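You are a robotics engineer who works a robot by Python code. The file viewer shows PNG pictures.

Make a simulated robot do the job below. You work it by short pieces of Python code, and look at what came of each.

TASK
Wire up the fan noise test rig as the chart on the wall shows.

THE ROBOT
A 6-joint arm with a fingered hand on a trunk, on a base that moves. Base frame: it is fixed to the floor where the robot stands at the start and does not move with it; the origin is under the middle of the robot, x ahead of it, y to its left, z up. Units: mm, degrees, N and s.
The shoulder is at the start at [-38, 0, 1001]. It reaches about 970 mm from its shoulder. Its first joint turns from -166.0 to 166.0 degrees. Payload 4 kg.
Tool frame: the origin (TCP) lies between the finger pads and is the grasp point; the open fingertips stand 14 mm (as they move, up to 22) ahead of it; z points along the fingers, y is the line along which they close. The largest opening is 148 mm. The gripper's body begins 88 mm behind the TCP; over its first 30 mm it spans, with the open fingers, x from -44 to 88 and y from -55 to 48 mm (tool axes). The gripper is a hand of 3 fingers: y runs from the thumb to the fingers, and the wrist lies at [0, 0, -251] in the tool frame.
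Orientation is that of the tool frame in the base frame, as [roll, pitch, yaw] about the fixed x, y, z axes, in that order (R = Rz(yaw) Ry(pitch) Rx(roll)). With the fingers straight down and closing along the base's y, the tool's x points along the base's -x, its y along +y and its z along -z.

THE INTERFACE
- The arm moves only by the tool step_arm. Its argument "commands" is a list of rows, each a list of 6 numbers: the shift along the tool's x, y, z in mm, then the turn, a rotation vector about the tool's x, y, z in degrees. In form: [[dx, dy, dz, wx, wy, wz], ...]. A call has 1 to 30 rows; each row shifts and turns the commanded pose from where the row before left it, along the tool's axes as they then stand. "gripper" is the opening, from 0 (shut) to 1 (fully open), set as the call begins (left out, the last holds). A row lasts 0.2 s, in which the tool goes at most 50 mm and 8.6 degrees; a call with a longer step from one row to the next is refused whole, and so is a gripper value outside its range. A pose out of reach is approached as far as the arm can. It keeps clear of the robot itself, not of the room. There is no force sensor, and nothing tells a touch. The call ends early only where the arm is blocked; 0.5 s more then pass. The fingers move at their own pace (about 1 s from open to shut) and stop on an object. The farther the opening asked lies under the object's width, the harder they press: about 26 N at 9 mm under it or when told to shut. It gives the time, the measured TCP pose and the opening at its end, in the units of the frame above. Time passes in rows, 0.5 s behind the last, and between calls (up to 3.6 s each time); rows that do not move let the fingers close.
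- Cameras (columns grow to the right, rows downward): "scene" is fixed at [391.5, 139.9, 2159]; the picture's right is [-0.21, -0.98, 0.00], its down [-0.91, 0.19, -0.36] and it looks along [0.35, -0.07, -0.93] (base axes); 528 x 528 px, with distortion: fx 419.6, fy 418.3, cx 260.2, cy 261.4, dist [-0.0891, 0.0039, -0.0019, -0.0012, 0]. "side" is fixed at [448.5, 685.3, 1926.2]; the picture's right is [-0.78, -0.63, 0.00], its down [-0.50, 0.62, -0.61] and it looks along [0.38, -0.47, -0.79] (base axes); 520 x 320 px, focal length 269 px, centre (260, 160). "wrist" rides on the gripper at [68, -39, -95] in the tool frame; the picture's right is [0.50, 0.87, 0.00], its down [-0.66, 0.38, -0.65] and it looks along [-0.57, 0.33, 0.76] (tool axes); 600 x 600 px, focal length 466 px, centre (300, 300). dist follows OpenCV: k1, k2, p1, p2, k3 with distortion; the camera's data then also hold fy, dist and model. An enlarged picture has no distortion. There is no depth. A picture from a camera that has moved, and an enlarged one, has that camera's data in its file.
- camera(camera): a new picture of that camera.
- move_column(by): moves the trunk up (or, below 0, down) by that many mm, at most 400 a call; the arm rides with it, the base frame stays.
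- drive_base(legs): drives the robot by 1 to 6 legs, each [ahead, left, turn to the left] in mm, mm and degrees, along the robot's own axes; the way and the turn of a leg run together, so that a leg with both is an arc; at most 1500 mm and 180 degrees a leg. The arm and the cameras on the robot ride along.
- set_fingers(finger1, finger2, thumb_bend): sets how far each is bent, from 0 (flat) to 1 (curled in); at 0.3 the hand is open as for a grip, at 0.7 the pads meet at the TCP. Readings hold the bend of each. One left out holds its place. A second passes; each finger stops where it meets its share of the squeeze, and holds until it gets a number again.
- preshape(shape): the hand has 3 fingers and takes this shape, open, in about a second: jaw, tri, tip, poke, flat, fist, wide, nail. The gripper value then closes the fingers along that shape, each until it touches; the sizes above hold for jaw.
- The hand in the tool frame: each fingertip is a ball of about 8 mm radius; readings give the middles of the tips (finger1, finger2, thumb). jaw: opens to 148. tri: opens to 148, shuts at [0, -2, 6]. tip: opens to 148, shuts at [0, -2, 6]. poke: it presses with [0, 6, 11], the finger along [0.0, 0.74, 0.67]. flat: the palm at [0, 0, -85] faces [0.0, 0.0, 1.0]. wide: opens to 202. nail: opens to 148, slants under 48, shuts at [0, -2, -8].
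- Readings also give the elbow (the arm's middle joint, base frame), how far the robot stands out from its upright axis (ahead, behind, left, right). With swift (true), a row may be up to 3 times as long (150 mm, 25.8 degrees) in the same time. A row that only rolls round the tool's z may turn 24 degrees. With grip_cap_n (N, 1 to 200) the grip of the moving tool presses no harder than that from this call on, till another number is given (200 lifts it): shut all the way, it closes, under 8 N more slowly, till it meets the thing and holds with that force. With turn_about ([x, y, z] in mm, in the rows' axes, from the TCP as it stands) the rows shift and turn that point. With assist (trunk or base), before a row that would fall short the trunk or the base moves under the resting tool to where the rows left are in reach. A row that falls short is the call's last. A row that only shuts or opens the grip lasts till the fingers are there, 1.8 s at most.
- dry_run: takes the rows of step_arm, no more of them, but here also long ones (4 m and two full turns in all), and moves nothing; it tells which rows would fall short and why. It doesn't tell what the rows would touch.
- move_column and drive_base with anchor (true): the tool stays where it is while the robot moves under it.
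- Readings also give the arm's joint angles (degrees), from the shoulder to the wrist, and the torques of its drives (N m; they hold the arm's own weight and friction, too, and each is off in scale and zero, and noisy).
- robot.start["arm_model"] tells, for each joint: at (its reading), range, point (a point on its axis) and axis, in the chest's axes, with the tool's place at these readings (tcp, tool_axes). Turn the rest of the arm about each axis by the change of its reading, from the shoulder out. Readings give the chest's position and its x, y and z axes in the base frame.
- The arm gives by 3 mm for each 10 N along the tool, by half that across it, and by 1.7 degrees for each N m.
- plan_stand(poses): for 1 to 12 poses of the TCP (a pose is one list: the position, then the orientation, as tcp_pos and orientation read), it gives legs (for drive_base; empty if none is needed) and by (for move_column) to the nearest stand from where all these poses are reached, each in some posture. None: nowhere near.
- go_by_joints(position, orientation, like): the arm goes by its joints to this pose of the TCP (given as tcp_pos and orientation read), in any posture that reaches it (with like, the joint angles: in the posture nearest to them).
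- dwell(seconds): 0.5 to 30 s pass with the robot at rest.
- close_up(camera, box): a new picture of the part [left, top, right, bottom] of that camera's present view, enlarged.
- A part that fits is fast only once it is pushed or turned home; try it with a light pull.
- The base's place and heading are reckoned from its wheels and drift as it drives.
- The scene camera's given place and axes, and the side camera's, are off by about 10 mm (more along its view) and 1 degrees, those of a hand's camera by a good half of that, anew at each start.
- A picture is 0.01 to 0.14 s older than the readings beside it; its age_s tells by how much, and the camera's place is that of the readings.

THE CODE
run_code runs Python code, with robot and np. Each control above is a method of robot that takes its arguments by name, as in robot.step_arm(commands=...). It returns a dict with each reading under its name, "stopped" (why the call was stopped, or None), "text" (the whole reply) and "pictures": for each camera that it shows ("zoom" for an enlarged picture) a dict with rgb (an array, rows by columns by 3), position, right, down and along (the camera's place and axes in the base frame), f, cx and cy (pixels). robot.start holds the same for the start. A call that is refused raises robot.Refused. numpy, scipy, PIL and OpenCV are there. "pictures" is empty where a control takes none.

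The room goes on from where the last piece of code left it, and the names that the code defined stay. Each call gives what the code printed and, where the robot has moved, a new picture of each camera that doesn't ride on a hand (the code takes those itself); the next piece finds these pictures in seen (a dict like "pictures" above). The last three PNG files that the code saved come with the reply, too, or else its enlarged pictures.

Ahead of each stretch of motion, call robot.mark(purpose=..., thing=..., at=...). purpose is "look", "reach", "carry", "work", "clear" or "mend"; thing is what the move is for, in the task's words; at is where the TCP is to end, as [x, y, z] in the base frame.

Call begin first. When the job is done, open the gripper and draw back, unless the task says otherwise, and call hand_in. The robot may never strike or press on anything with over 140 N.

Request:
begin()

```text
The code runs in /workdir/runs/start0.
time: 0.0
tcp_pos: [397.7, 133.2, 1179.8]
orientation: [180.0, 0.0, 180.0]
width: 147.6
shape: jaw
bend: [0.3, 0.3, 0.3]
fingertips: [[71.0, 41.5, 5.6], [-71.2, 40.9, 6.0], [0.4, -82.6, 5.9]]
joint angles: [-21.3, 1.3, 0.0, 72.5, -4.1, 95.6, -69.5]
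joint torques: [0.72, -13.59, 0.29, -6.81, 0.07, -0.05, 0.05]
elbow: [78.4, 16.3, 1359.7]
trunk travel left (down, up): [-150.0, 167.0]
robot x, y, heading: [-1.3, -4.8, 0.1]
stands out: [480.0, 316.0, 348.0, 260.0]
chest position: [-68.2, -1.4, 1006.4]
chest axes: [[0.9806, 0.0, -0.196], [0.0, 1.0, 0.0], [0.196, 0.0, 0.9806]]
at 0 s; pictures: scene, side
```

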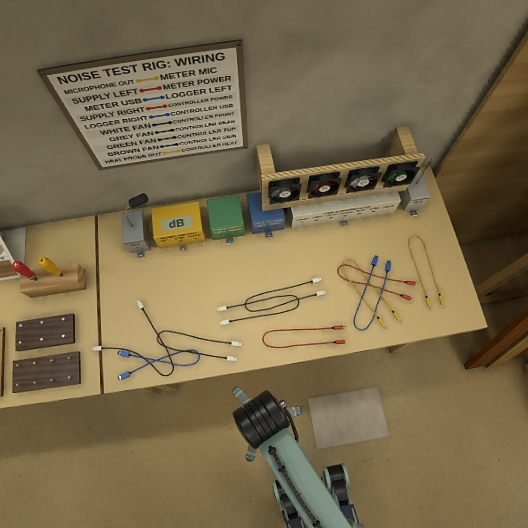

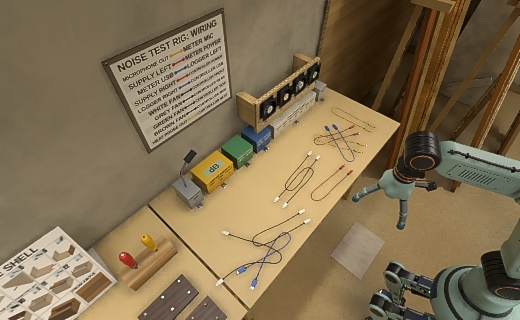

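```python
from PIL import Image
import cv2, json
print({k:(v if k!='pictures' else None) for k,v in robot.start.items()})
def save(p,name):
    Image.fromarray(p['rgb']).save(name)
r=robot.close_up(camera='scene',box=[30,30,260,180]); save(r['pictures']['zoom'],'a.png')
print({k:v for k,v in r['pictures']['zoom'].items() if k!='rgb'}, r['pictures']['zoom']['rgb'].shape)
r=robot.close_up(camera='scene',box=[110,170,290,280]); save(r['pictures']['zoom'],'b.png')
r=robot.close_up(camera='scene',box=[250,120,450,250]); save(r['pictures']['zoom'],'c.png')
```

```text
{'stopped': None, 'text': 'time: 0.0\ntcp_pos: [397.7, 133.2, 1179.8]\norientation: [180.0, 0.0, 180.0]\nwidth: 147.6\nshape: jaw\nbend: [0.3, 0.3, 0.3]\nfingertips: [[71.0, 41.5, 5.6], [-71.2, 40.9, 6.0], [0.4, -82.6, 5.9]]\njoint angles: [-21.3, 1.3, 0.0, 72.5, -4.1, 95.6, -69.5]\njoint torques: [0.72, -13.59, 0.29, -6.81, 0.07, -0.05, 0.05]\nelbow: [78.4, 16.3, 1359.7]\ntrunk travel left (down, up): [-150.0, 167.0]\nrobot x, y, heading: [-1.3, -4.8, 0.1]\nstands out: [480.0, 316.0, 348.0, 260.0]\nchest position: [-68.2, -1.4, 1006.4]\nchest axes: [[0.9806, 0.0, -0.196], [0.0, 1.0, 0.0], [0.196, 0.0, 0.9806]]', 'time': 0.0, 'tcp_pos': [397.7, 133.2, 1179.8], 'orientation': [180.0, 0.0, 180.0], 'width': 147.6, 'shape': 'jaw', 'bend': [0.3, 0.3, 0.3], 'fingertips': [[71.0, 41.5, 5.6], [-71.2, 40.9, 6.0], [0.4, -82.6, 5.9]], 'joint angles': [-21.3, 1.3, 0.0, 72.5, -4.1, 95.6, -69.5], 'joint torques': [0.72, -13.59, 0.29, -6.81, 0.07, -0.05, 0.05], 'elbow': [78.4, 16.3, 1359.7], 'trunk travel left (down, up)': [-150.0, 167.0], 'robot x, y, heading': [-1.3, -4.8, 0.1], 'stands out': [480.0, 316.0, 348.0, 260.0], 'chest position': [-68.2, -1.4, 1006.4], 'chest axes': [[0.9806, 0.0, -0.196], [0.0, 1.0, 0.0], [0.196,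 0.0, 0.9806]], 'pictures': None, 'arm_model': {'at': [-21.25, 1.28, 0.0, 72.55, -4.1, 95.58, -69.5], 'range': [[-164.0, 164.0], [-84.0, 118.0], [0.0, 0.0], [2.0, 147.0], [-164.0, 164.0], [-115.0, 115.0], [-172.0, 172.0]], 'point': [[30.0, 0.0, -167.5], [30.0, 0.0, 0.0], [32.3, 0.9, 112.3], [73.2, 16.8, 373.5], [162.3, 51.5, 440.8], [372.7, 133.3, 506.3], [386.4, 133.3, 437.6]], 'axis': [[0.0, 0.0, -1.0], [-0.3625, 0.932, 0.0], [0.0, 0.0, 0.0], [-0.3625, 0.932, 0.0], [0.8951, 0.3481, 0.2786], [-0.343, 0.9368, -0.0687], [0.1965, 0.0, -0.9805]], 'slides': [False, False, False, False, False, False, False], 'tcp': [422.0, 133.3, 260.5], 'tool_axes': [[-0.9805, 0.0005, -0.1965], [0.0004, 1.0, 0.0001], [0.1965, 0.0, -0.9805]]}}
{'position': array([ 391.5,  139.9, 2159. ]), 'right': array([-0.2054, -0.9787,  0.    ]), 'down': array([-0.9141,  0.1918, -0.3574]), 'along': array([ 0.3498, -0.0734, -0.934 ]), 'f': 911.0, 'cx': 527.9, 'cy': 618.7, 'age_s': 0.069} (528, 528, 3)
at 0 s; pictures: a.png, b.png, c.png
```

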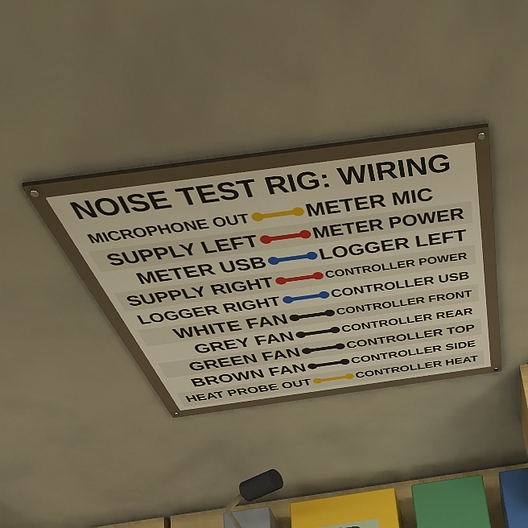

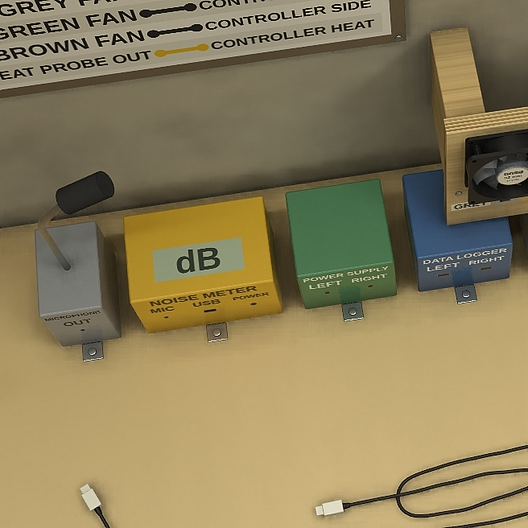

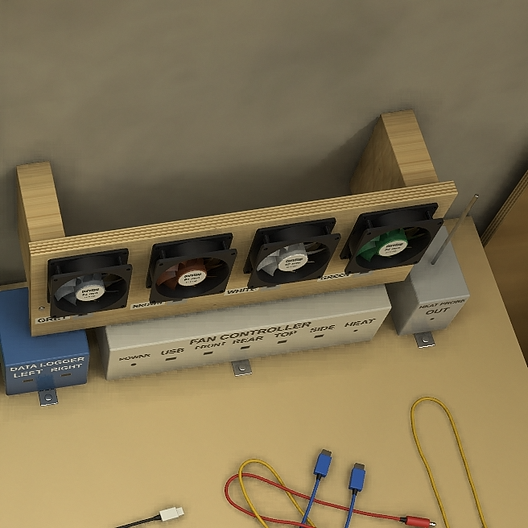

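```python
def zoom(cam,box,name=None):
    r=robot.close_up(camera=cam,box=box); p=r['pictures']['zoom']
    if name: save(p,name)
    return p
z1=zoom('scene',[85,270,255,400],'a.png')
z2=zoom('scene',[205,255,355,365],'b.png')
z3=zoom('scene',[325,220,455,345],'c.png')
```

```text
at 0 s; pictures: a.png, b.png, c.png
```

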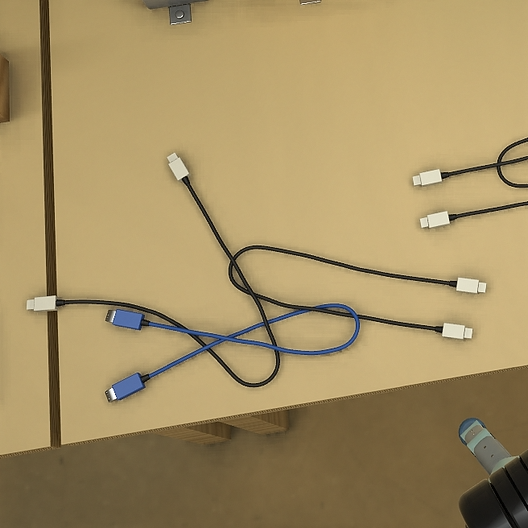

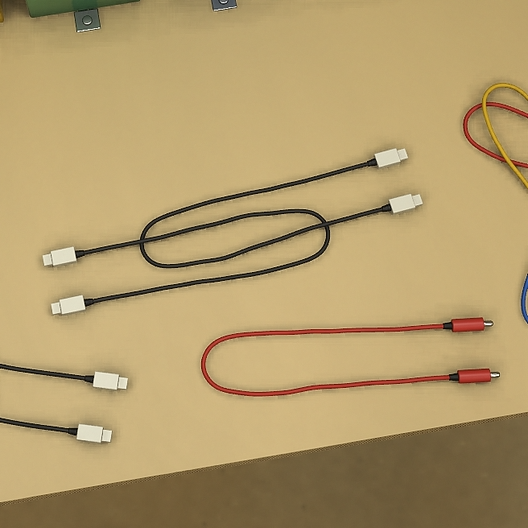

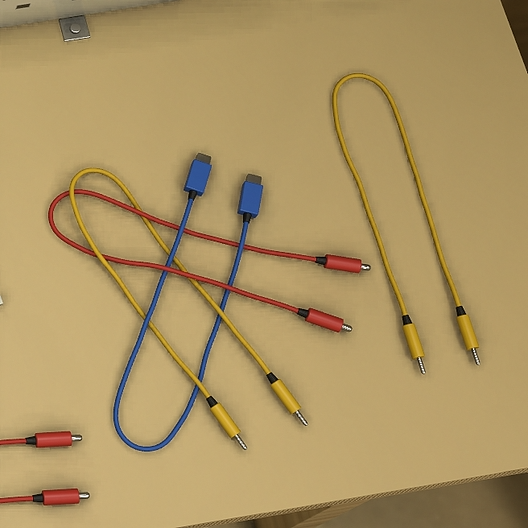

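```python
z4=zoom('side',[230,50,330,150],'a.png')
z5=zoom('side',[165,120,275,215],'b.png')
z6=zoom('scene',[255,150,345,240],'c.png')
```

```text
at 0 s; pictures: a.png, b.png, c.png
```

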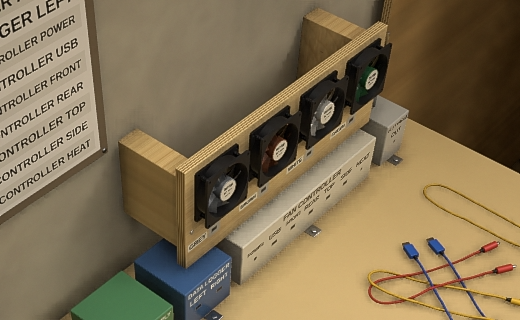

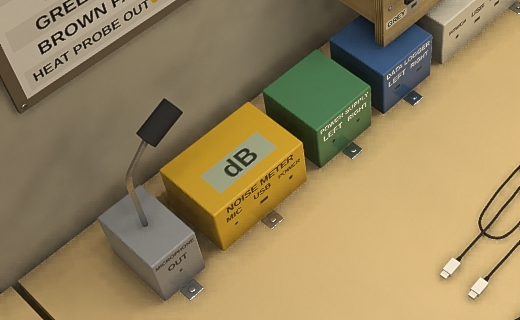

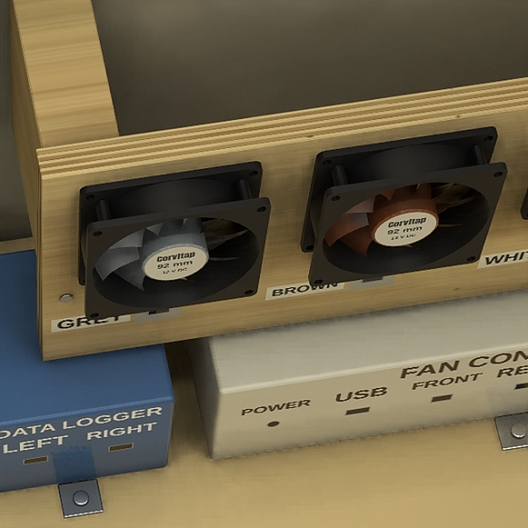

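```python
z7=zoom('side',[245,85,305,135],'a.png')
z8=zoom('side',[280,60,335,115],'b.png')
z9=zoom('scene',[345,150,435,240],'c.png')
```

```text
at 0 s; pictures: a.png, b.png, c.png
```

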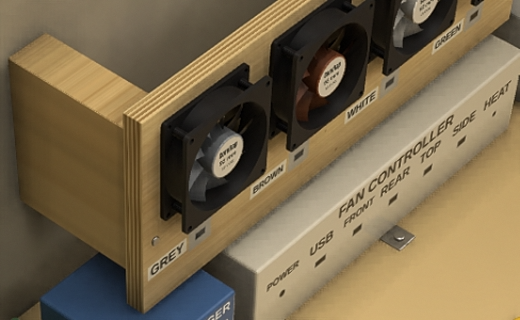

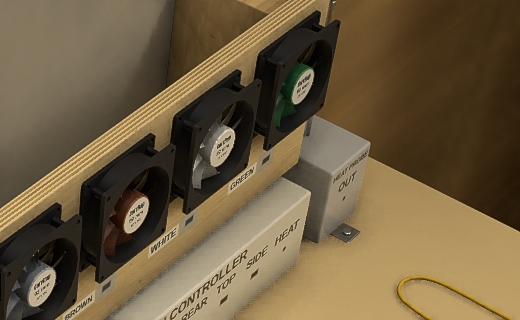

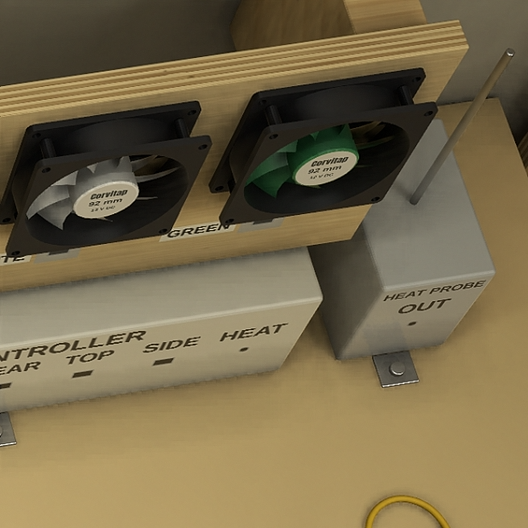

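```python
z10=zoom('scene',[90,320,178,408],'a.png')
z11=zoom('scene',[360,245,448,333],'b.png')
r=robot.camera(camera='wrist'); w0=r['pictures']['wrist']; save(w0,'c.png'); print({k:v for k,v in w0.items() if k!='rgb'})
```

```text
{'position': array([ 331.2,   96. , 1274.9]), 'right': array([-4.990e-01,  8.667e-01, -5.000e-04]), 'down': array([0.655 , 0.3775, 0.6546]), 'along': array([ 0.5674,  0.3263, -0.7561]), 'f': 466.5, 'cx': 300.0, 'cy': 300.0, 'age_s': 0.033}
at 0 s; pictures: a.png, b.png, c.png
```

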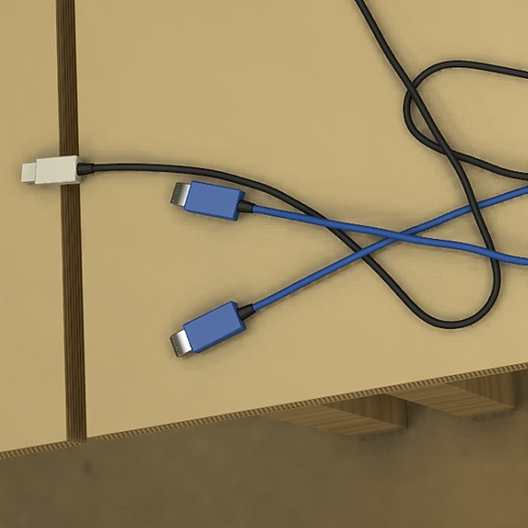

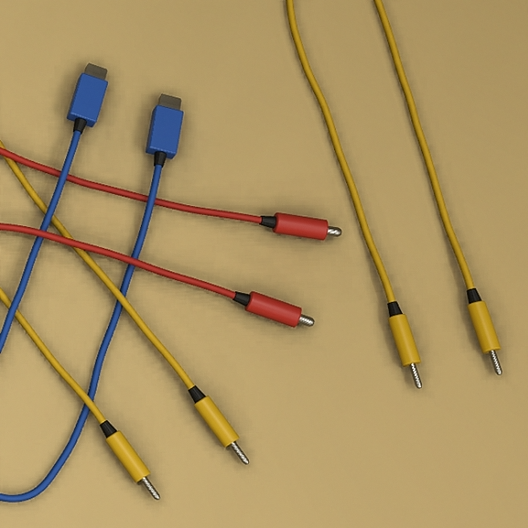

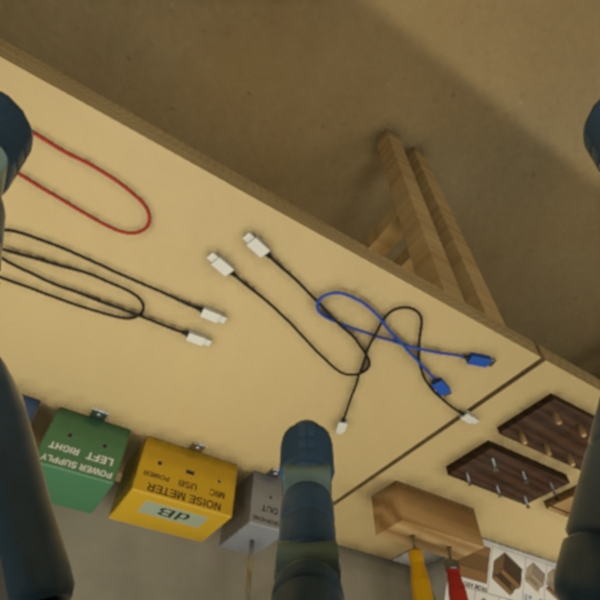

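```python
import time
from scipy.spatial.transform import Rotation as Rot
from scipy.optimize import least_squares
np.set_printoptions(precision=2,suppress=True,linewidth=160)
def ray(p,uv):
    d=p['along']+p['right']*(uv[0]-p['cx'])/p['f']+p['down']*(uv[1]-p['cy'])/p['f']
    return np.array(p['position'],float), d/np.linalg.norm(d)
def proj(p,X):
    d=np.asarray(X,float)-p['position']
    z=d@p['along']
    return np.stack([p['cx']+p['f']*(d@p['right'])/z,p['cy']+p['f']*(d@p['down'])/z],-1)
def tri(obs):
    A=np.zeros((3,3));b=np.zeros(3)
    rs=[ray(p,uv) for p,uv in obs]
    for o,d in rs:
        M=np.eye(3)-np.outer(d,d);A+=M;b+=M@o
    X=np.linalg.solve(A,b)
    return X,[np.linalg.norm(np.cross(X-o,d)) for o,d in rs]
def onz(p,uv,z):
    o,d=ray(p,uv);return o+d*(z-o[2])/d[2]
h1=zoom('scene',[220,375,320,475],'a.png')
h2=zoom('side',[345,120,465,240],'b.png')
h3=zoom('wrist',[0,360,300,600],'c.png')
```

```text
at 0 s; pictures: a.png, b.png, c.png
```

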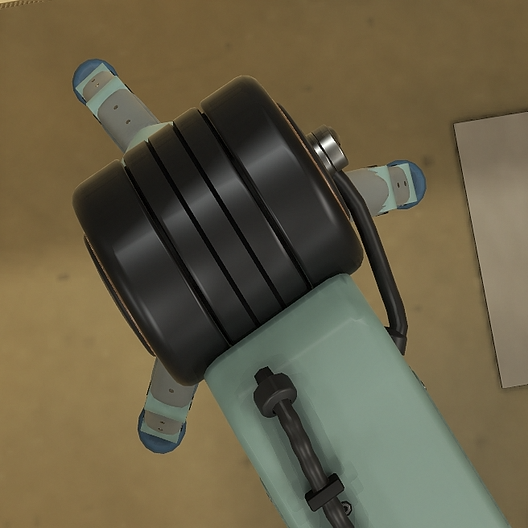

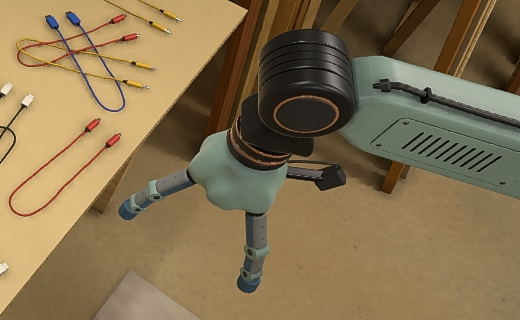

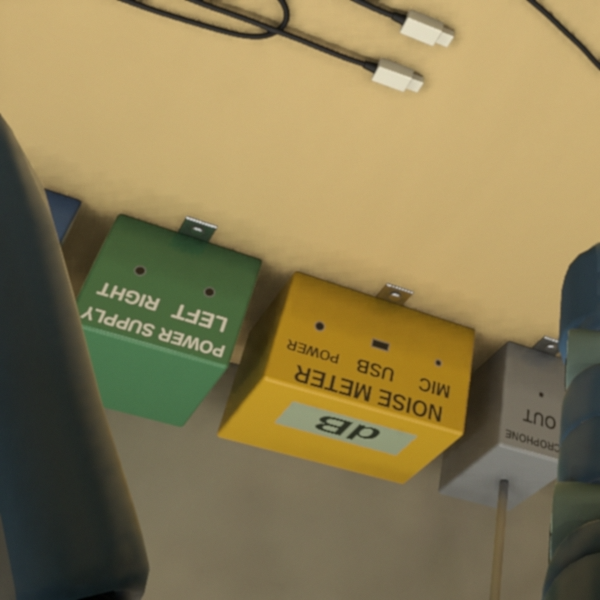

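```python
S={}
S['s1']=zoom('scene',[115,185,203,273],'a.png')
S['s2']=zoom('scene',[200,175,288,263],'b.png')
S['s3']=zoom('scene',[280,160,368,248],'c.png')
S['s4']=z9
S['w1']=h3
```

```text
at 0 s; pictures: a.png, b.png, c.png
```

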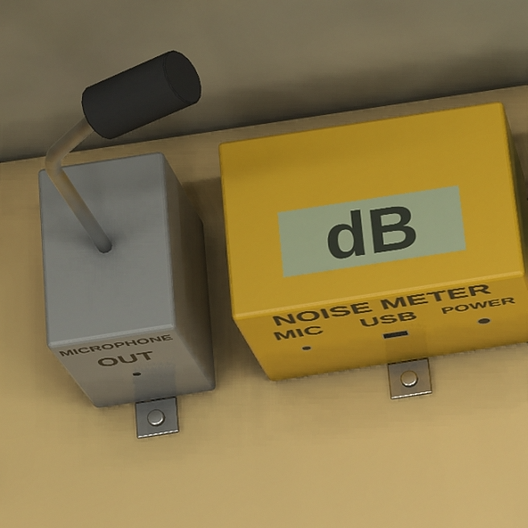

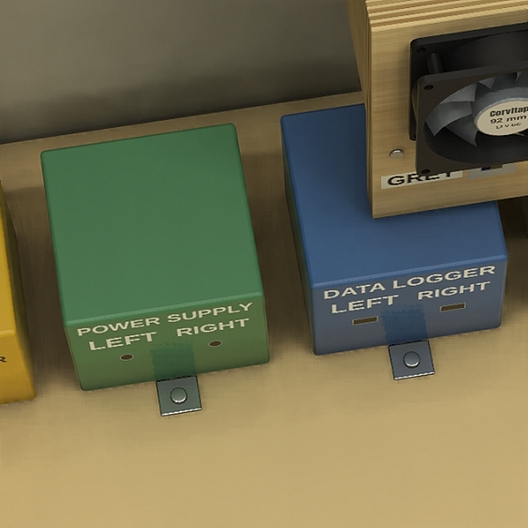

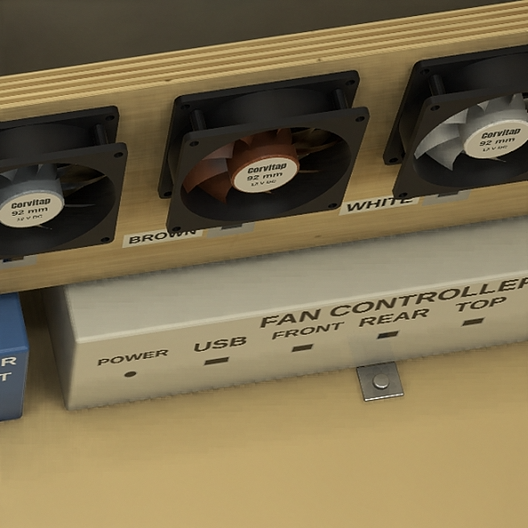

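```python
S['d1']=zoom('side',[165,160,252,213],'a.png')
S['d2']=zoom('side',[220,120,307,173],'b.png')
S['d3']=zoom('side',[250,80,337,133],'c.png')
```

```text
at 0 s; pictures: a.png, b.png, c.png
```

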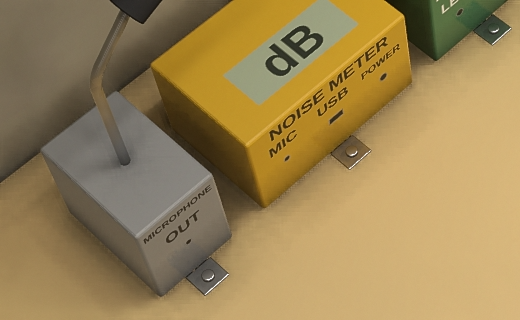

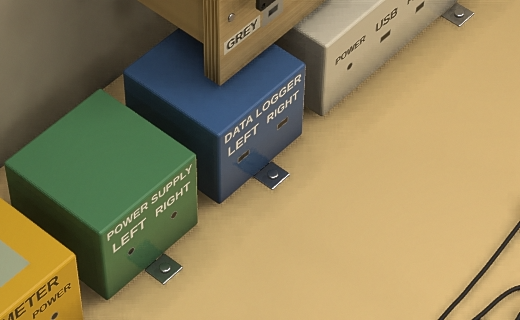

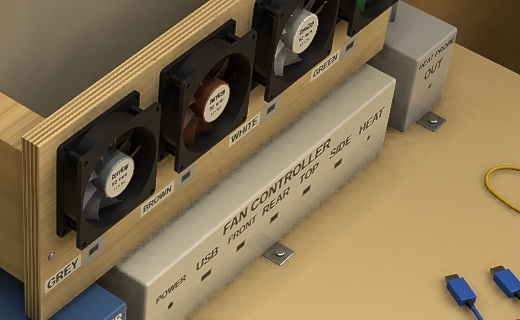

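```python
def refine(p,uv,r=9,dark=True):
    g=cv2.cvtColor(p['rgb'],cv2.COLOR_RGB2GRAY).astype(float)
    u,v=int(round(uv[0])),int(round(uv[1]))
    ru,rv=(r,r) if np.isscalar(r) else r
    w=g[v-rv:v+rv+1,u-ru:u+ru+1]
    bg=np.median(np.r_[w[0],w[-1],w[:,0],w[:,-1]])
    m=np.clip((bg-w) if dark else (w-bg),0,None); m=np.clip(m-0.4*m.max(),0,None)
    yy,xx=np.mgrid[v-rv:v+rv+1,u-ru:u+ru+1]
    return np.array([(m*xx).sum()/m.sum()+0.5,(m*yy).sum()/m.sum()+0.5])
O={
'mic_out':[('s1',(137,374)),('d1',(189,242)),('w1',(541,395))],
'met_mic':[('s1',(306,348)),('d1',(287,158)),('w1',(438,363))],
'met_usb':[('s1',(396,335)),('d1',(336,117)),('w1',(380,345))],
'met_pow':[('s1',(484,321)),('d1',(383,77)),('w1',(320,326))],
'sup_l':[('s2',(126,357)),('d2',(131,251)),('w1',(209,292))],
'sup_r':[('s2',(215,343)),('d2',(174,215)),('w1',(140,271))],
'log_l':[('s2',(365,321)),('d2',(243,156))],
'log_r':[('s2',(453,307)),('d2',(283,123))],
'c_pow':[('s3',(130,374)),('d3',(171,305))],
'c_usb':[('s3',(216,361)),('d3',(206,275))],
'c_front':[('s3',(302,348)),('d3',(241,245))],
'c_rear':[('s3',(388,335)),('d3',(274,217))],
'c_top':[('s3',(473,322)),('d3',(307,190))],
'c_side':[('s4',(163,361)),('d3',(338,163))],
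'c_heat':[('s4',(243,349)),('d3',(369,138))],
'heat_out':[('s4',(412,323)),('d3',(430,86))],
'b_mic':[('s1',(156,418)),('d1',(208,275))],
'b_met':[('s1',(409,378)),('d1',(351,152)),('w1',(396,295))],
'b_sup':[('s2',(179,395)),('d2',(165,267)),('w1',(199,229))],
'b_log':[('s2',(412,359)),('d2',(273,174))],
'b_con':[('s3',(380,381)),('d3',(279,252))],
'b_heat':[('s4',(397,368)),('d3',(433,120))],
'f_brown':[('s3',(232,227)),('d3',(186,176))],
'f_white':[('s3',(446,195)),('d3',(271,108))],
'f_green':[('s4',(262,219)),('d3',(350,46))],
'f_grey':[('s2',(490,167)),('d3',(93,251))],
}
for k,ob in O.items():
    X,e=tri([(S[a],uv) for a,uv in ob[:2]]); s=f'{k:9s} {X} {np.array(e)}'
    if len(ob)>2:
        X,e=tri([(S[a],uv) for a,uv in (ob[0],ob[2])]); s+=f'  scene+wrist {X} {np.array(e)}'
    print(s)
```

```text
mic_out   [993.71 421.53 925.37] [10.82 10.82]  scene+wrist [986.7  419.93 916.3 ] [1.14 1.14]
met_mic   [989.54 329.51 926.08] [10.55 10.55]  scene+wrist [983.56 328.4  914.88] [0.73 0.73]
met_usb   [987.97 280.59 924.11] [10.44 10.44]  scene+wrist [981.07 279.55 914.64] [0.24 0.24]
met_pow   [986.04 232.13 924.05] [10.1 10.1]  scene+wrist [979.94 231.58 913.36] [0.28 0.28]
sup_l     [982.2  149.44 924.47] [9.64 9.64]  scene+wrist [977.31 148.91 912.2 ] [0.59 0.59]
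sup_r     [980.55 100.38 923.33] [9.21 9.21]  scene+wrist [975.88 100.3  911.59] [1.27 1.27]
log_l     [977.18  17.41 922.44] [9.25 9.25]
log_r     [974.83 -31.72 922.41] [8.57 8.57]
c_pow     [ 970.75 -119.4   922.64] [8.16 8.16]
c_usb     [ 969.21 -168.42  921.51] [8.13 8.13]
c_front   [ 966.49 -217.07  922.67] [7.99 7.99]
c_rear    [ 965.18 -266.82  920.83] [7.88 7.88]
c_top     [ 962.82 -315.83  920.39] [7.31 7.31]
c_side    [ 961.33 -365.16  919.91] [7.18 7.18]
c_heat    [ 958.98 -414.18  919.04] [6.57 6.57]
heat_out  [ 955.51 -518.92  916.95] [6.2 6.2]
b_mic     [982.59 421.95 889.84] [11.29 11.29]
b_met     [977.87 281.17 886.69] [10.19 10.19]  scene+wrist [970.74 280.91 877.6 ] [0.48 0.48]
b_sup     [970.37 124.72 887.85] [9.57 9.57]  scene+wrist [965.81 125.4  874.34] [1.89 1.89]
b_log     [965.08  -7.24 886.25] [8.77 8.77]
b_con     [ 954.54 -266.26  884.22] [7.91 7.91]
b_heat    [ 944.23 -518.64  880.98] [6.27 6.27]
f_brown   [1001.67 -173.62 1013.02] [8.24 8.24]
f_white   [ 995.66 -288.9  1014.61] [7.72 7.72]
f_green   [ 992.87 -408.91 1011.37] [6.13 6.13]
f_grey    [1007.39  -55.59 1012.4 ] [8.17 8.17]
at 0 s; pictures: none, as the robot has not moved
```

```python
S['w2']=zoom('wrist',[190,210,290,310],'a.png')
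S['w3']=zoom('wrist',[410,330,510,430],'b.png')
S['w4']=zoom('wrist',[150,280,250,380],'c.png')
```

```text
at 0 s; pictures: a.png, b.png, c.png
```

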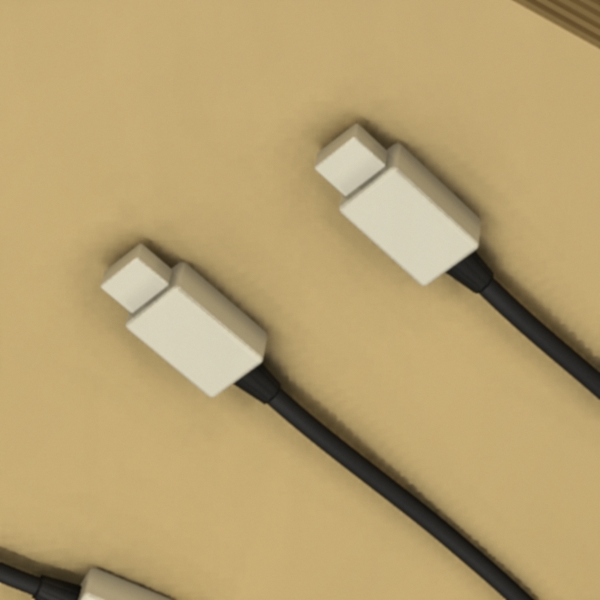

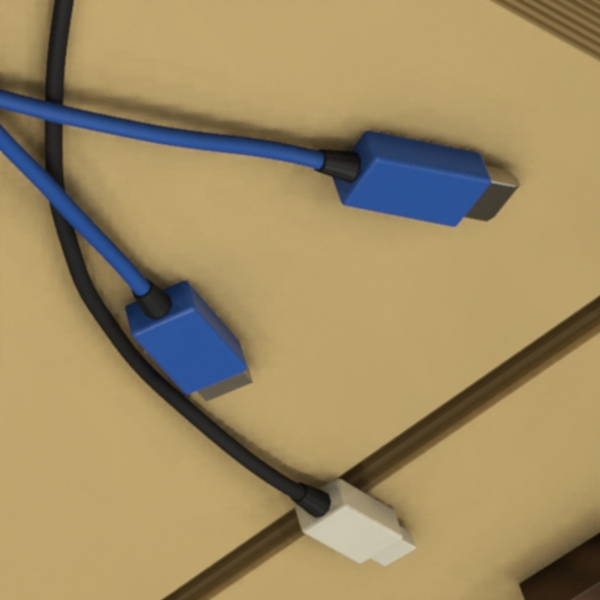

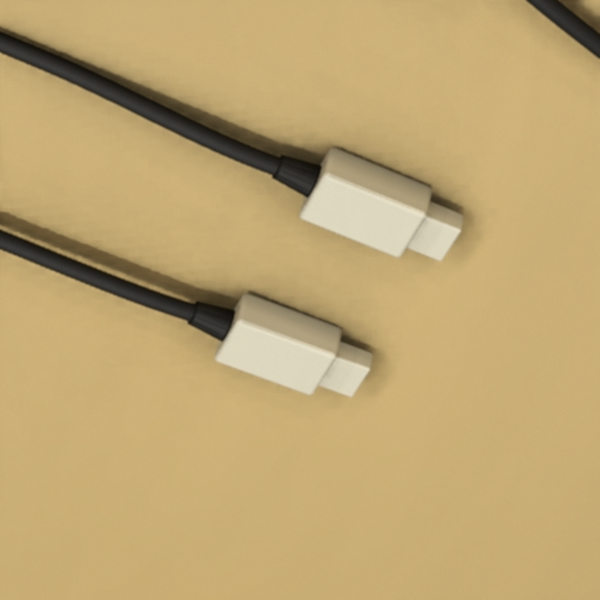

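```python
S['z1']=z1;S['z2']=z2;S['z3']=z3;S['z10']=z10;S['z11']=z11;S['z7']=z7;S['z8']=z8;S['z6']=z6
S['s5']=zoom('scene',[180,290,268,378],'a.png')
S['d4']=zoom('side',[255,180,342,233],'b.png')
S['d5']=zoom('side',[205,240,292,293],'c.png')
```

```text
at 0 s; pictures: a.png, b.png, c.png
```

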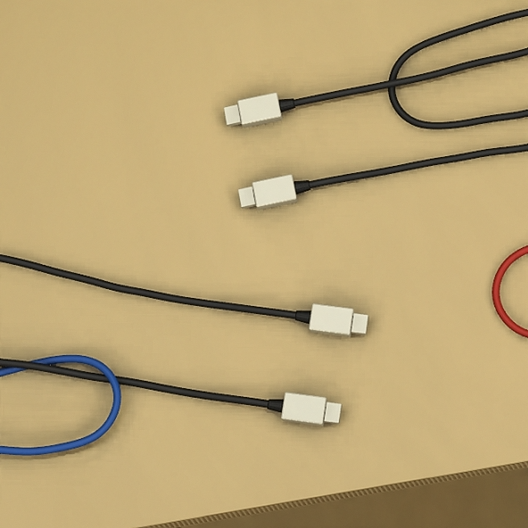

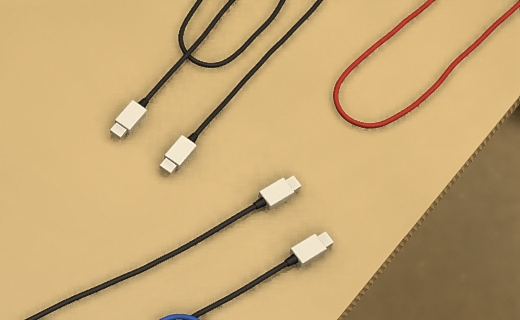

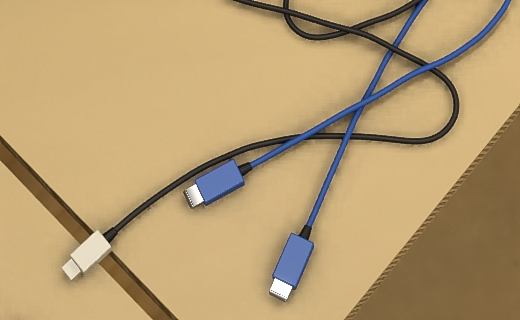

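```python
O.update({
'pA':[('s5',(259.5,108.5)),('d4',(130.5,114)),('w4',(279,358))],
'pB':[('s5',(275,190.5)),('d4',(180,149.5)),('w4',(361,215))],
'pC':[('s5',(331.5,320)),('d4',(275.5,190.5)),('w2',(194,337))],
'pD':[('s5',(303.5,408.5)),('d4',(308,247)),('w2',(410,223))],
'pE':[('z10',(214.5,201)),('d5',(219,180.5)),('w3',(192,352))],
'pF':[('z10',(214,327)),('d5',(293,257)),('w3',(416,191))],
'pG':[('z10',(57,170)),('d5',(90,247)),('w3',(354,532))],
})
S['h1']=h1;S['h2']=h2;S['w0']=w0
def pose_of(r):
    return np.array(r['tcp_pos'],float),Rot.from_euler('xyz',r['orientation'],degrees=True).as_matrix()
P0,R0=pose_of(robot.start)
tips=np.array(robot.start['fingertips'])@R0.T+P0
print(tips)
fix={'t1':(tips[0],[('h1',(162,430)),('h2',(247,284))]),'t2':(tips[1],[('h1',(95,82)),('h2',(128,210)),('w0',(307,445))]),'t3':(tips[2],[('h1',(402,183))])}
def camof(k):
    p=S[k]['position']; return 0 if p[2]>2100 else (1 if p[2]>1900 else 2)
def corr(p,c):
    Rm=Rot.from_rotvec(np.radians(c[3:])).as_matrix()
    q=dict(p); q['position']=p['position']+c[:3]
    for a in('right','down','along'): q[a]=Rm@p[a]
    return q
names=list(O)
X0=np.array([tri([(S[a],uv) for a,uv in O[k]])[0] for k in names])
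lowsock=[k for k in names if k[:2] not in('b_','f_') and k[0]!='p']
def res(x):
    C=x[:18].reshape(3,6);X=x[18:].reshape(-1,3);r=[]
    r+=list(C[0]/[10,10,15,1,1,1])+list(C[1]/[10,10,15,1,1,1])+list(C[2]/[5,5,5,.6,.6,.6])
    for k,Xk in zip(names,X):
        for a,uv in O[k]:
            r+=list((proj(corr(S[a],C[camof(a)]),Xk)-uv)/(3 if k.startswith('f_') else 1.0))
    for k,(Xk,ob) in fix.items():
        for a,uv in ob: r+=list((proj(corr(S[a],C[camof(a)]),Xk)-uv)/2.5)
    for grp in (lowsock,[k for k in names if k.startswith('b_')],['pA','pB','pC','pD','pG'],[k for k in names if k.startswith('f_')]):
        z=np.array([X[names.index(k)][2] for k in grp]); r+=list((z-z.mean())/0.5)
    return np.array(r)
sol=least_squares(res,np.r_[np.zeros(18),X0.ravel()],loss='soft_l1')
C=sol.x[:18].reshape(3,6);XL=dict(zip(names,sol.x[18:].reshape(-1,3)))
print(C,np.sqrt(np.mean(sol.fun**2)))
for k in names: print(k,XL[k])
```

```text
[[ 326.7  174.7 1174.2]
 [ 468.9  174.1 1173.8]
 [ 397.3   50.6 1173.9]]
[[  6.98 -14.17  -7.26   0.6   -0.02  -0.88]
 [ -4.48  -3.26 -10.05   0.13   0.2   -0.39]
 [ -0.29  -1.07  -0.22  -0.52   0.38  -0.73]] 0.43020343048243564
mic_out [1003.62  413.5   900.34]
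met_mic [998.24 320.17 900.37]
met_usb [994.98 270.73 900.33]
met_pow [992.23 221.82 900.28]
sup_l [987.35 138.08 900.37]
sup_r [984.51  88.91 900.4 ]
log_l [979.25   5.5  900.31]
log_r [976.32 -43.91 900.34]
c_pow [ 970.99 -132.13  900.38]
c_usb [ 968.13 -180.97  900.34]
c_front [ 965.1  -230.2   900.41]
c_rear [ 962.21 -279.34  900.34]
c_top [ 959.09 -328.21  900.34]
c_side [ 956.61 -377.31  900.33]
c_heat [ 953.35 -425.84  900.31]
heat_out [ 947.41 -529.06  900.26]
b_mic [992.54 414.51 863.21]
b_met [984.28 272.05 863.04]
b_sup [974.79 114.03 863.08]
b_log [967.06 -18.94 863.19]
b_con [ 951.61 -278.41  863.17]
b_heat [ 936.49 -528.96  863.12]
f_brown [1001.36 -187.99  991.38]
f_white [ 994.28 -304.36  991.39]
f_green [ 988.56 -422.9   991.38]
f_grey [1008.95  -69.21  991.36]
pA [748.97 180.83 870.75]
pB [703.93 180.62 870.62]
pC [630.75 164.81 870.34]
pD [589.7  187.71 870.53]
pE [672.97 502.99 871.51]
pF [608.4  509.4  871.23]
pG [707.56 582.65 870.41]
at 0 s; pictures: none, as the robot has not moved
```

```python
def SC(k): return corr(S[k],C[camof(k)])
ang=np.arctan2(XL['mic_out'][0]-XL['heat_out'][0],XL['mic_out'][1]-XL['heat_out'][1])
N=np.array([np.cos(ang),-np.sin(ang),0]); L=np.array([np.sin(ang),np.cos(ang),0]); UP=np.array([0,0,1.])
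RG=np.array([N,L,UP]); print(np.degrees(ang))
for k in names: print(k,RG@XL[k])
def T(*ob):
    X,e=tri([(SC(a),uv) for a,uv in ob]); return RG@X,np.array(e)
S['d6']=zoom('side',[250,100,290,125],'a.png')
S['s6']=zoom('scene',[262,172,312,222],'b.png')
```

```text
3.4127529976255633
mic_out [977.22 472.51 900.34]
met_mic [977.41 379.02 900.37]
met_usb [977.1  329.48 900.33]
met_pow [977.27 280.49 900.28]
sup_l [977.38 196.61 900.37]
sup_r [977.47 147.36 900.4 ]
log_l [977.18  63.79 900.31]
log_r [977.2   14.29 900.34]
c_pow [977.14 -74.09 900.38]
c_usb [ 977.19 -123.02  900.34]
c_front [ 977.1  -172.34  900.41]
c_rear [ 977.13 -221.56  900.34]
c_top [ 976.93 -270.54  900.34]
c_side [ 977.38 -319.69  900.33]
c_heat [ 977.   -368.34  900.31]
heat_out [ 977.22 -471.73  900.26]
b_mic [966.1  472.86 863.21]
b_met [966.34 330.16 863.04]
b_sup [966.27 171.86 863.08]
b_log [966.47  38.66 863.19]
b_con [ 966.49 -221.27  863.17]
b_heat [ 966.32 -472.28  863.12]
f_brown [1010.77 -128.05  991.38]
f_white [1010.63 -244.64  991.39]
f_green [1011.98 -363.3   991.38]
f_grey [1011.28   -9.02  991.36]
pA [736.87 225.1  870.75]
pB [691.93 222.2  870.62]
pC [619.82 202.07 870.34]
pD [577.48 222.48 870.53]
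pE [641.83 542.16 871.51]
pF [577.   544.72 871.23]
pG [671.62 623.73 870.41]
at 0 s; pictures: a.png, b.png
```

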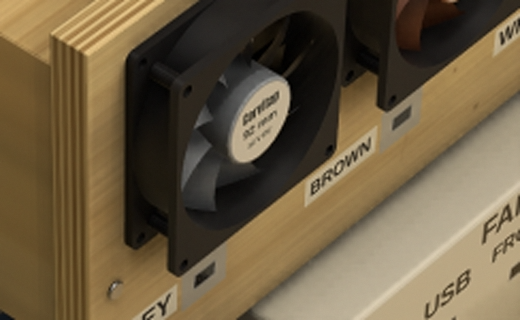

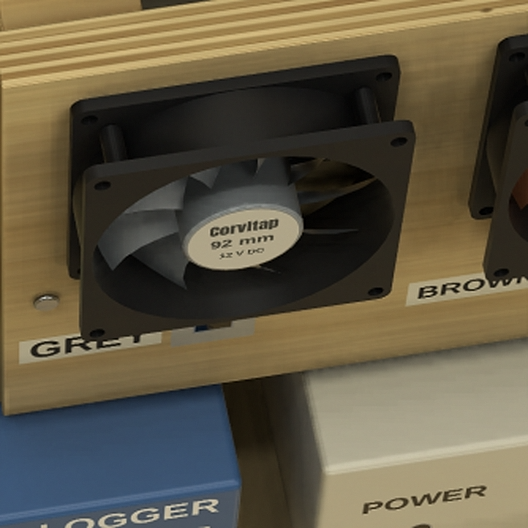

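```python
print('fan front BL hole',T(('s6',(97,332)),('d6',(175,265))))
print('fan front BR hole',T(('s6',(376,292)),('d6',(329,151))))
print('fan front TL hole',T(('s6',(103,184)),('d6',(187,90))))
print('panel screw',T(('s6',(46,301)),('d6',(114,289))))
print('brown label BL',T(('s6',(408,306)),('d6',(305,207))))
print('ctrl top front left',T(('s3',(74,338)),('d3',(146,289))))
print('meter top front left',T(('s1',(233,318)),('d1',(246,146))))
print('mic top front left',T(('s1',(50,345)),('d1',(137,236))))
print('sup top front left',T(('s2',(65,322)),('d2',(98,233))))
print('log top front left',T(('s2',(309,286)),('d2',(219,136))))
print('panel bottom left',T(('s2',(373,218)),('d2',(217,86))))
def onplane(p,uv,n,d):
    o,dd=ray(p,uv); return o+dd*(d-n@o)/(n@dd)
for uv in [(204,273),(402,119)]: print('sock',RG@onplane(SC('d6'),uv,N,1011))
for uv in [(20,450),(520,380)]:
    print('table edge',RG@onz(SC('z1'),uv,861),onz(SC('z1'),uv,861))
print(RG@onz(SC('z3'),(520,472),861),onz(SC('z3'),(520,472),861))
```

```text
fan front BL hole (array([ 991.13,   29.49, 1037.49]), array([1.2, 1.2]))
fan front BR hole (array([ 987.98,  -51.67, 1040.1 ]), array([0.21, 0.21]))
fan front TL hole (array([ 988.18,   29.25, 1122.76]), array([0.19, 0.19]))
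panel screw (array([1011.87,   40.51, 1020.52]), array([0.31, 0.31]))
brown label BL (array([1012.5 ,  -70.58,  982.96]), array([0.32, 0.32]))
ctrl top front left (array([980.89, -40.49, 944.99]), array([1.6, 1.6]))
meter top front left (array([978.66, 407.38, 949.05]), array([0.12, 0.12]))
mic top front left (array([979.14, 504.72, 948.82]), array([0.01, 0.01]))
sup top front left (array([981.42, 224.57, 947.  ]), array([0.18, 0.18]))
log top front left (array([977.88,  93.18, 950.86]), array([0.7, 0.7]))
panel bottom left (array([1015.44,   52.88,  948.13]), array([0.88, 0.88]))
sock [1011.     -8.72  993.64]
sock [1011.   -126.94  991.82]
table edge [535.28 654.84 861.  ] [573.31 621.82 861.  ]
table edge [521.25 164.82 861.  ] [530.13 133.5  861.  ]
[ 532.95 -475.92  861.  ] [ 503.67 -506.8   861.  ]
at 0 s; pictures: none, as the robot has not moved
```

```python
def ortho(pics,Nr,Lr,z,res=1.0,grid=50):
    Ns=np.arange(Nr[1],Nr[0],-res);Ls=np.arange(Lr[1],Lr[0],-res)
    NN,LL=np.meshgrid(Ns,Ls,indexing='ij')
    X=NN[...,None]*N+LL[...,None]*L+z*UP
    out=np.zeros(NN.shape+(3,),np.uint8);best=np.full(NN.shape,-1e9)
    for p in pics:
        uv=proj(p,X);h,w=p['rgb'].shape[:2]
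        m=np.minimum(np.minimum(uv[...,0],w-uv[...,0]),np.minimum(uv[...,1],h-uv[...,1]))
        im=cv2.remap(p['rgb'],(uv[...,0]-.5).astype(np.float32),(uv[...,1]-.5).astype(np.float32),cv2.INTER_CUBIC)
        s=(m>best)&(m>0);out[s]=im[s];best[s]=m[s]
    if grid:
        for n in range(int(np.ceil(Nr[0]/grid))*grid,int(Nr[1]),grid):
            v=int((Nr[1]-n)/res);cv2.line(out,(0,v),(8,v),(255,255,255),1);cv2.putText(out,str(n),(10,v+4),0,.4,(255,255,255),1)
            for l in range(int(np.ceil(Lr[0]/grid))*grid,int(Lr[1]),grid):
                cv2.drawMarker(out,(int((Lr[1]-l)/res),v),(255,255,255),cv2.MARKER_CROSS,3,1)
        for l in range(int(np.ceil(Lr[0]/grid))*grid,int(Lr[1]),grid):
            u=int((Lr[1]-l)/res);cv2.putText(out,str(l),(u-14,out.shape[0]-4),0,.4,(255,255,255),1)
    return out
def scene_tiles(Nr,Lr,z=865,size=88):
    sp={'position':np.array([391.5,139.9,2159.]),'right':z1['right'],'down':z1['down'],'along':z1['along'],'f':415,'cx':260.2,'cy':261.4}
    sp=corr(sp,C[0]);step=size*2.25
    nn=max(1,int(np.ceil((Nr[1]-Nr[0])/step)));nl=max(1,int(np.ceil((Lr[1]-Lr[0])/step)))
    out=[]
    for n in Nr[0]+(np.arange(nn)+.5)*(Nr[1]-Nr[0])/nn:
        for l in Lr[0]+(np.arange(nl)+.5)*(Lr[1]-Lr[0])/nl:
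            u,v=proj(sp,n*N+l*L+z*UP);u=int(np.clip(u-size/2,0,528-size));v=int(np.clip(v-size/2,0,528-size))
            out.append(corr(zoom('scene',[u,v,u+size,v+size]),C[0]))
    return out
tiles=scene_tiles((500,1000),(-620,680))
Image.fromarray(ortho(tiles,(500,1030),(-640,680),866,1.0)).save('a.png')
Image.fromarray(ortho(tiles,(520,840),(160,660),866,.45)).save('b.png')
Image.fromarray(ortho(tiles,(520,840),(-560,-150),866,.4)).save('c.png')
```

```text
at 0 s; pictures: a.png, b.png, c.png
```

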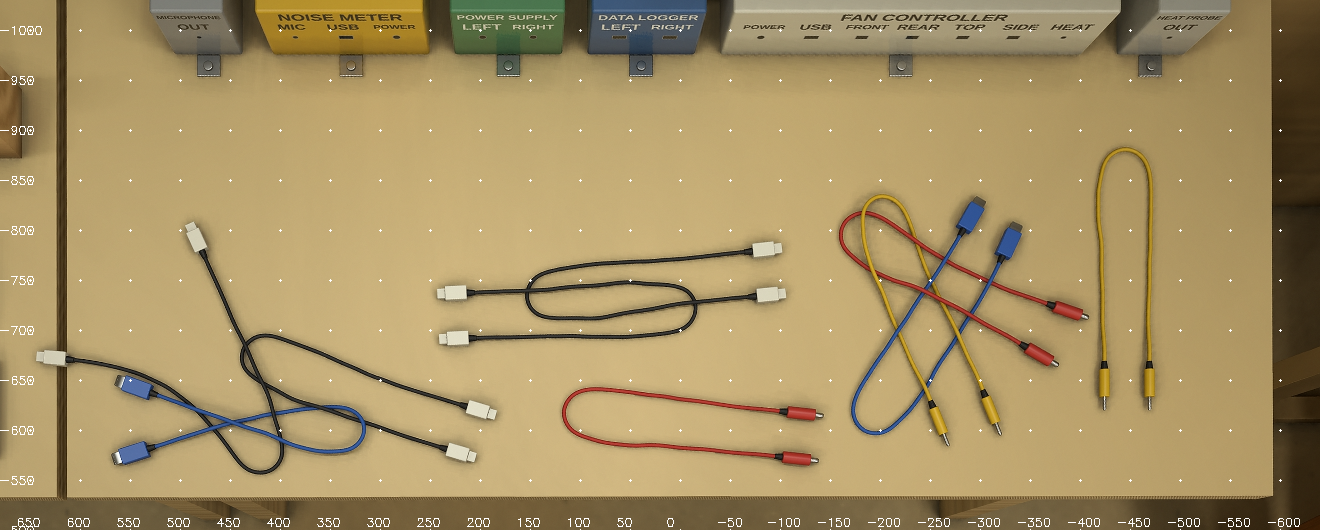

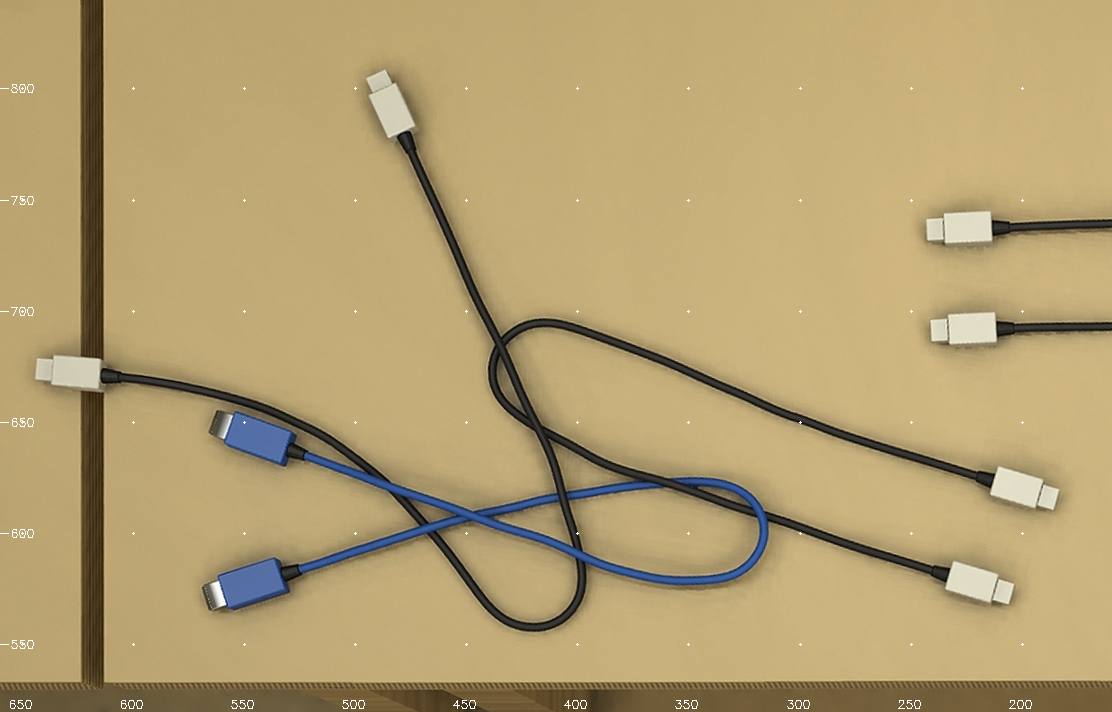

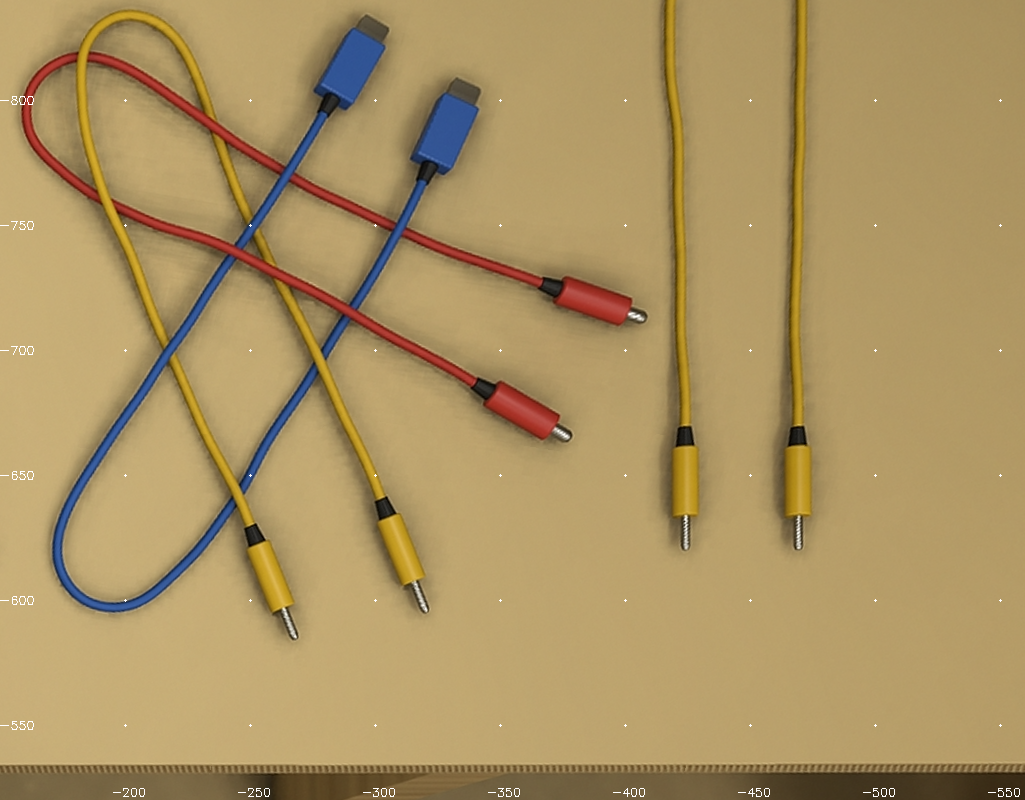

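```python
b1=zoom('scene',[180,330,420,528],'a.png')
b2=zoom('side',[300,130,520,320],'b.png')
b3=zoom('scene',[360,200,528,420],'c.png')
```

```text
at 0 s; pictures: a.png, b.png, c.png
```

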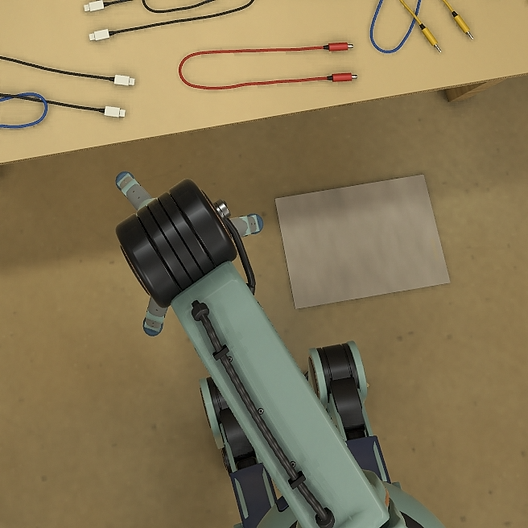

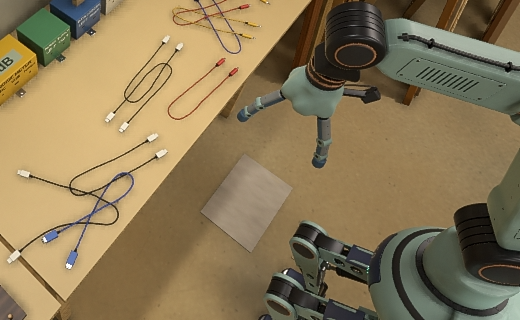

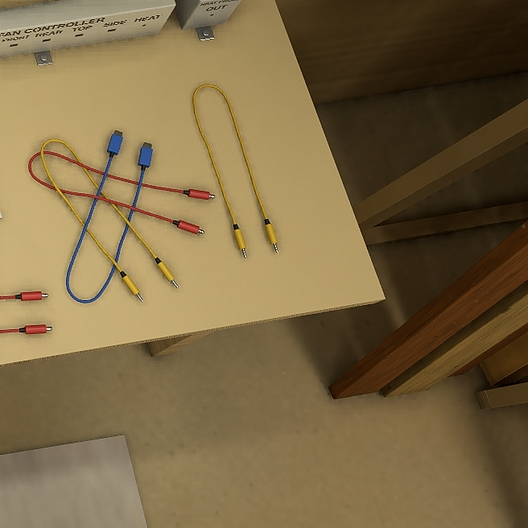

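```python
B1=corr(b1,C[0]);B2=corr(b2,C[1]);B3=corr(b3,C[0])
for uv in [(275,198),(423,175),(450,282),(296,308)]: print('sheet',RG@onz(B1,uv,0))
print('knee R',RG@tri([(B1,(335,355)),(B2,(305,238))])[0],'knee L',RG@tri([(B1,(222,392)),(B2,(283,290))])[0])
for uv in [(335,398),(385,395),(480,408),(152,355)]: print('floor foot',RG@onz(B3,uv,0))
print('left trestle',RG@onz(corr(w0,C[2]),(388,135),0),RG@onz(corr(w0,C[2]),(418,152),0))
AM=robot.start['arm_model']
idx=[0,1,3,4,5,6]
AT=np.array(AM['at'])[idx];PT=np.array(AM['point'])[idx];AX=np.array(AM['axis'])[idx];AX/=np.linalg.norm(AX,axis=1)[:,None];RN=np.array(AM['range'])[idx]
TA=np.array(AM['tool_axes']).T
def fk(q,chest):
    cp,cR=chest
    Rm=np.eye(3);t=np.zeros(3);pts=[]
    for i in range(6):
        pts.append(cp+cR@(Rm@PT[i]+t))
        Ri=Rot.from_rotvec(AX[i]*np.radians(q[i]-AT[i])).as_matrix()
        t=t+Rm@(PT[i]-Ri@PT[i]);Rm=Rm@Ri
    return cp+cR@(Rm@np.array(AM['tcp'])+t),cR@Rm@TA,pts
def chest_of(r): return np.array(r['chest position']),np.array(r['chest axes']).T
ch0=chest_of(robot.start)
print(fk(AT,ch0))
```

```text
sheet [446.17 -75.97   0.  ]
sheet [ 440.08 -429.64    0.  ]
sheet [ 205.46 -429.08    0.  ]
sheet [209.11 -74.98   0.  ]
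knee R [142.97 -90.44 361.82] knee L [131.88 125.09 427.83]
floor foot [ 441.5  -905.36    0.  ]
floor foot [  429.86 -1014.98     0.  ]
floor foot [  370.07 -1208.05     0.  ]
floor foot [ 596.66 -536.82    0.  ]
left trestle [605.43 574.07   0.  ] [597.27 676.17   0.  ]
(array([ 396.67,  131.9 , 1179.13]), array([[-1.,  0.,  0.],
       [ 0.,  1.,  0.],
       [-0.,  0., -1.]]), [array([-71.61,  -1.4 , 836.27]), array([ -38.78,   -1.4 , 1000.52]), array([  76.79,   15.4 , 1358.31]), array([ 177.35,   50.1 , 1406.84]), array([ 396.5 ,  131.9 , 1429.83]), array([ 396.47,  131.9 , 1359.78])])
at 0 s; pictures: none, as the robot has not moved
```

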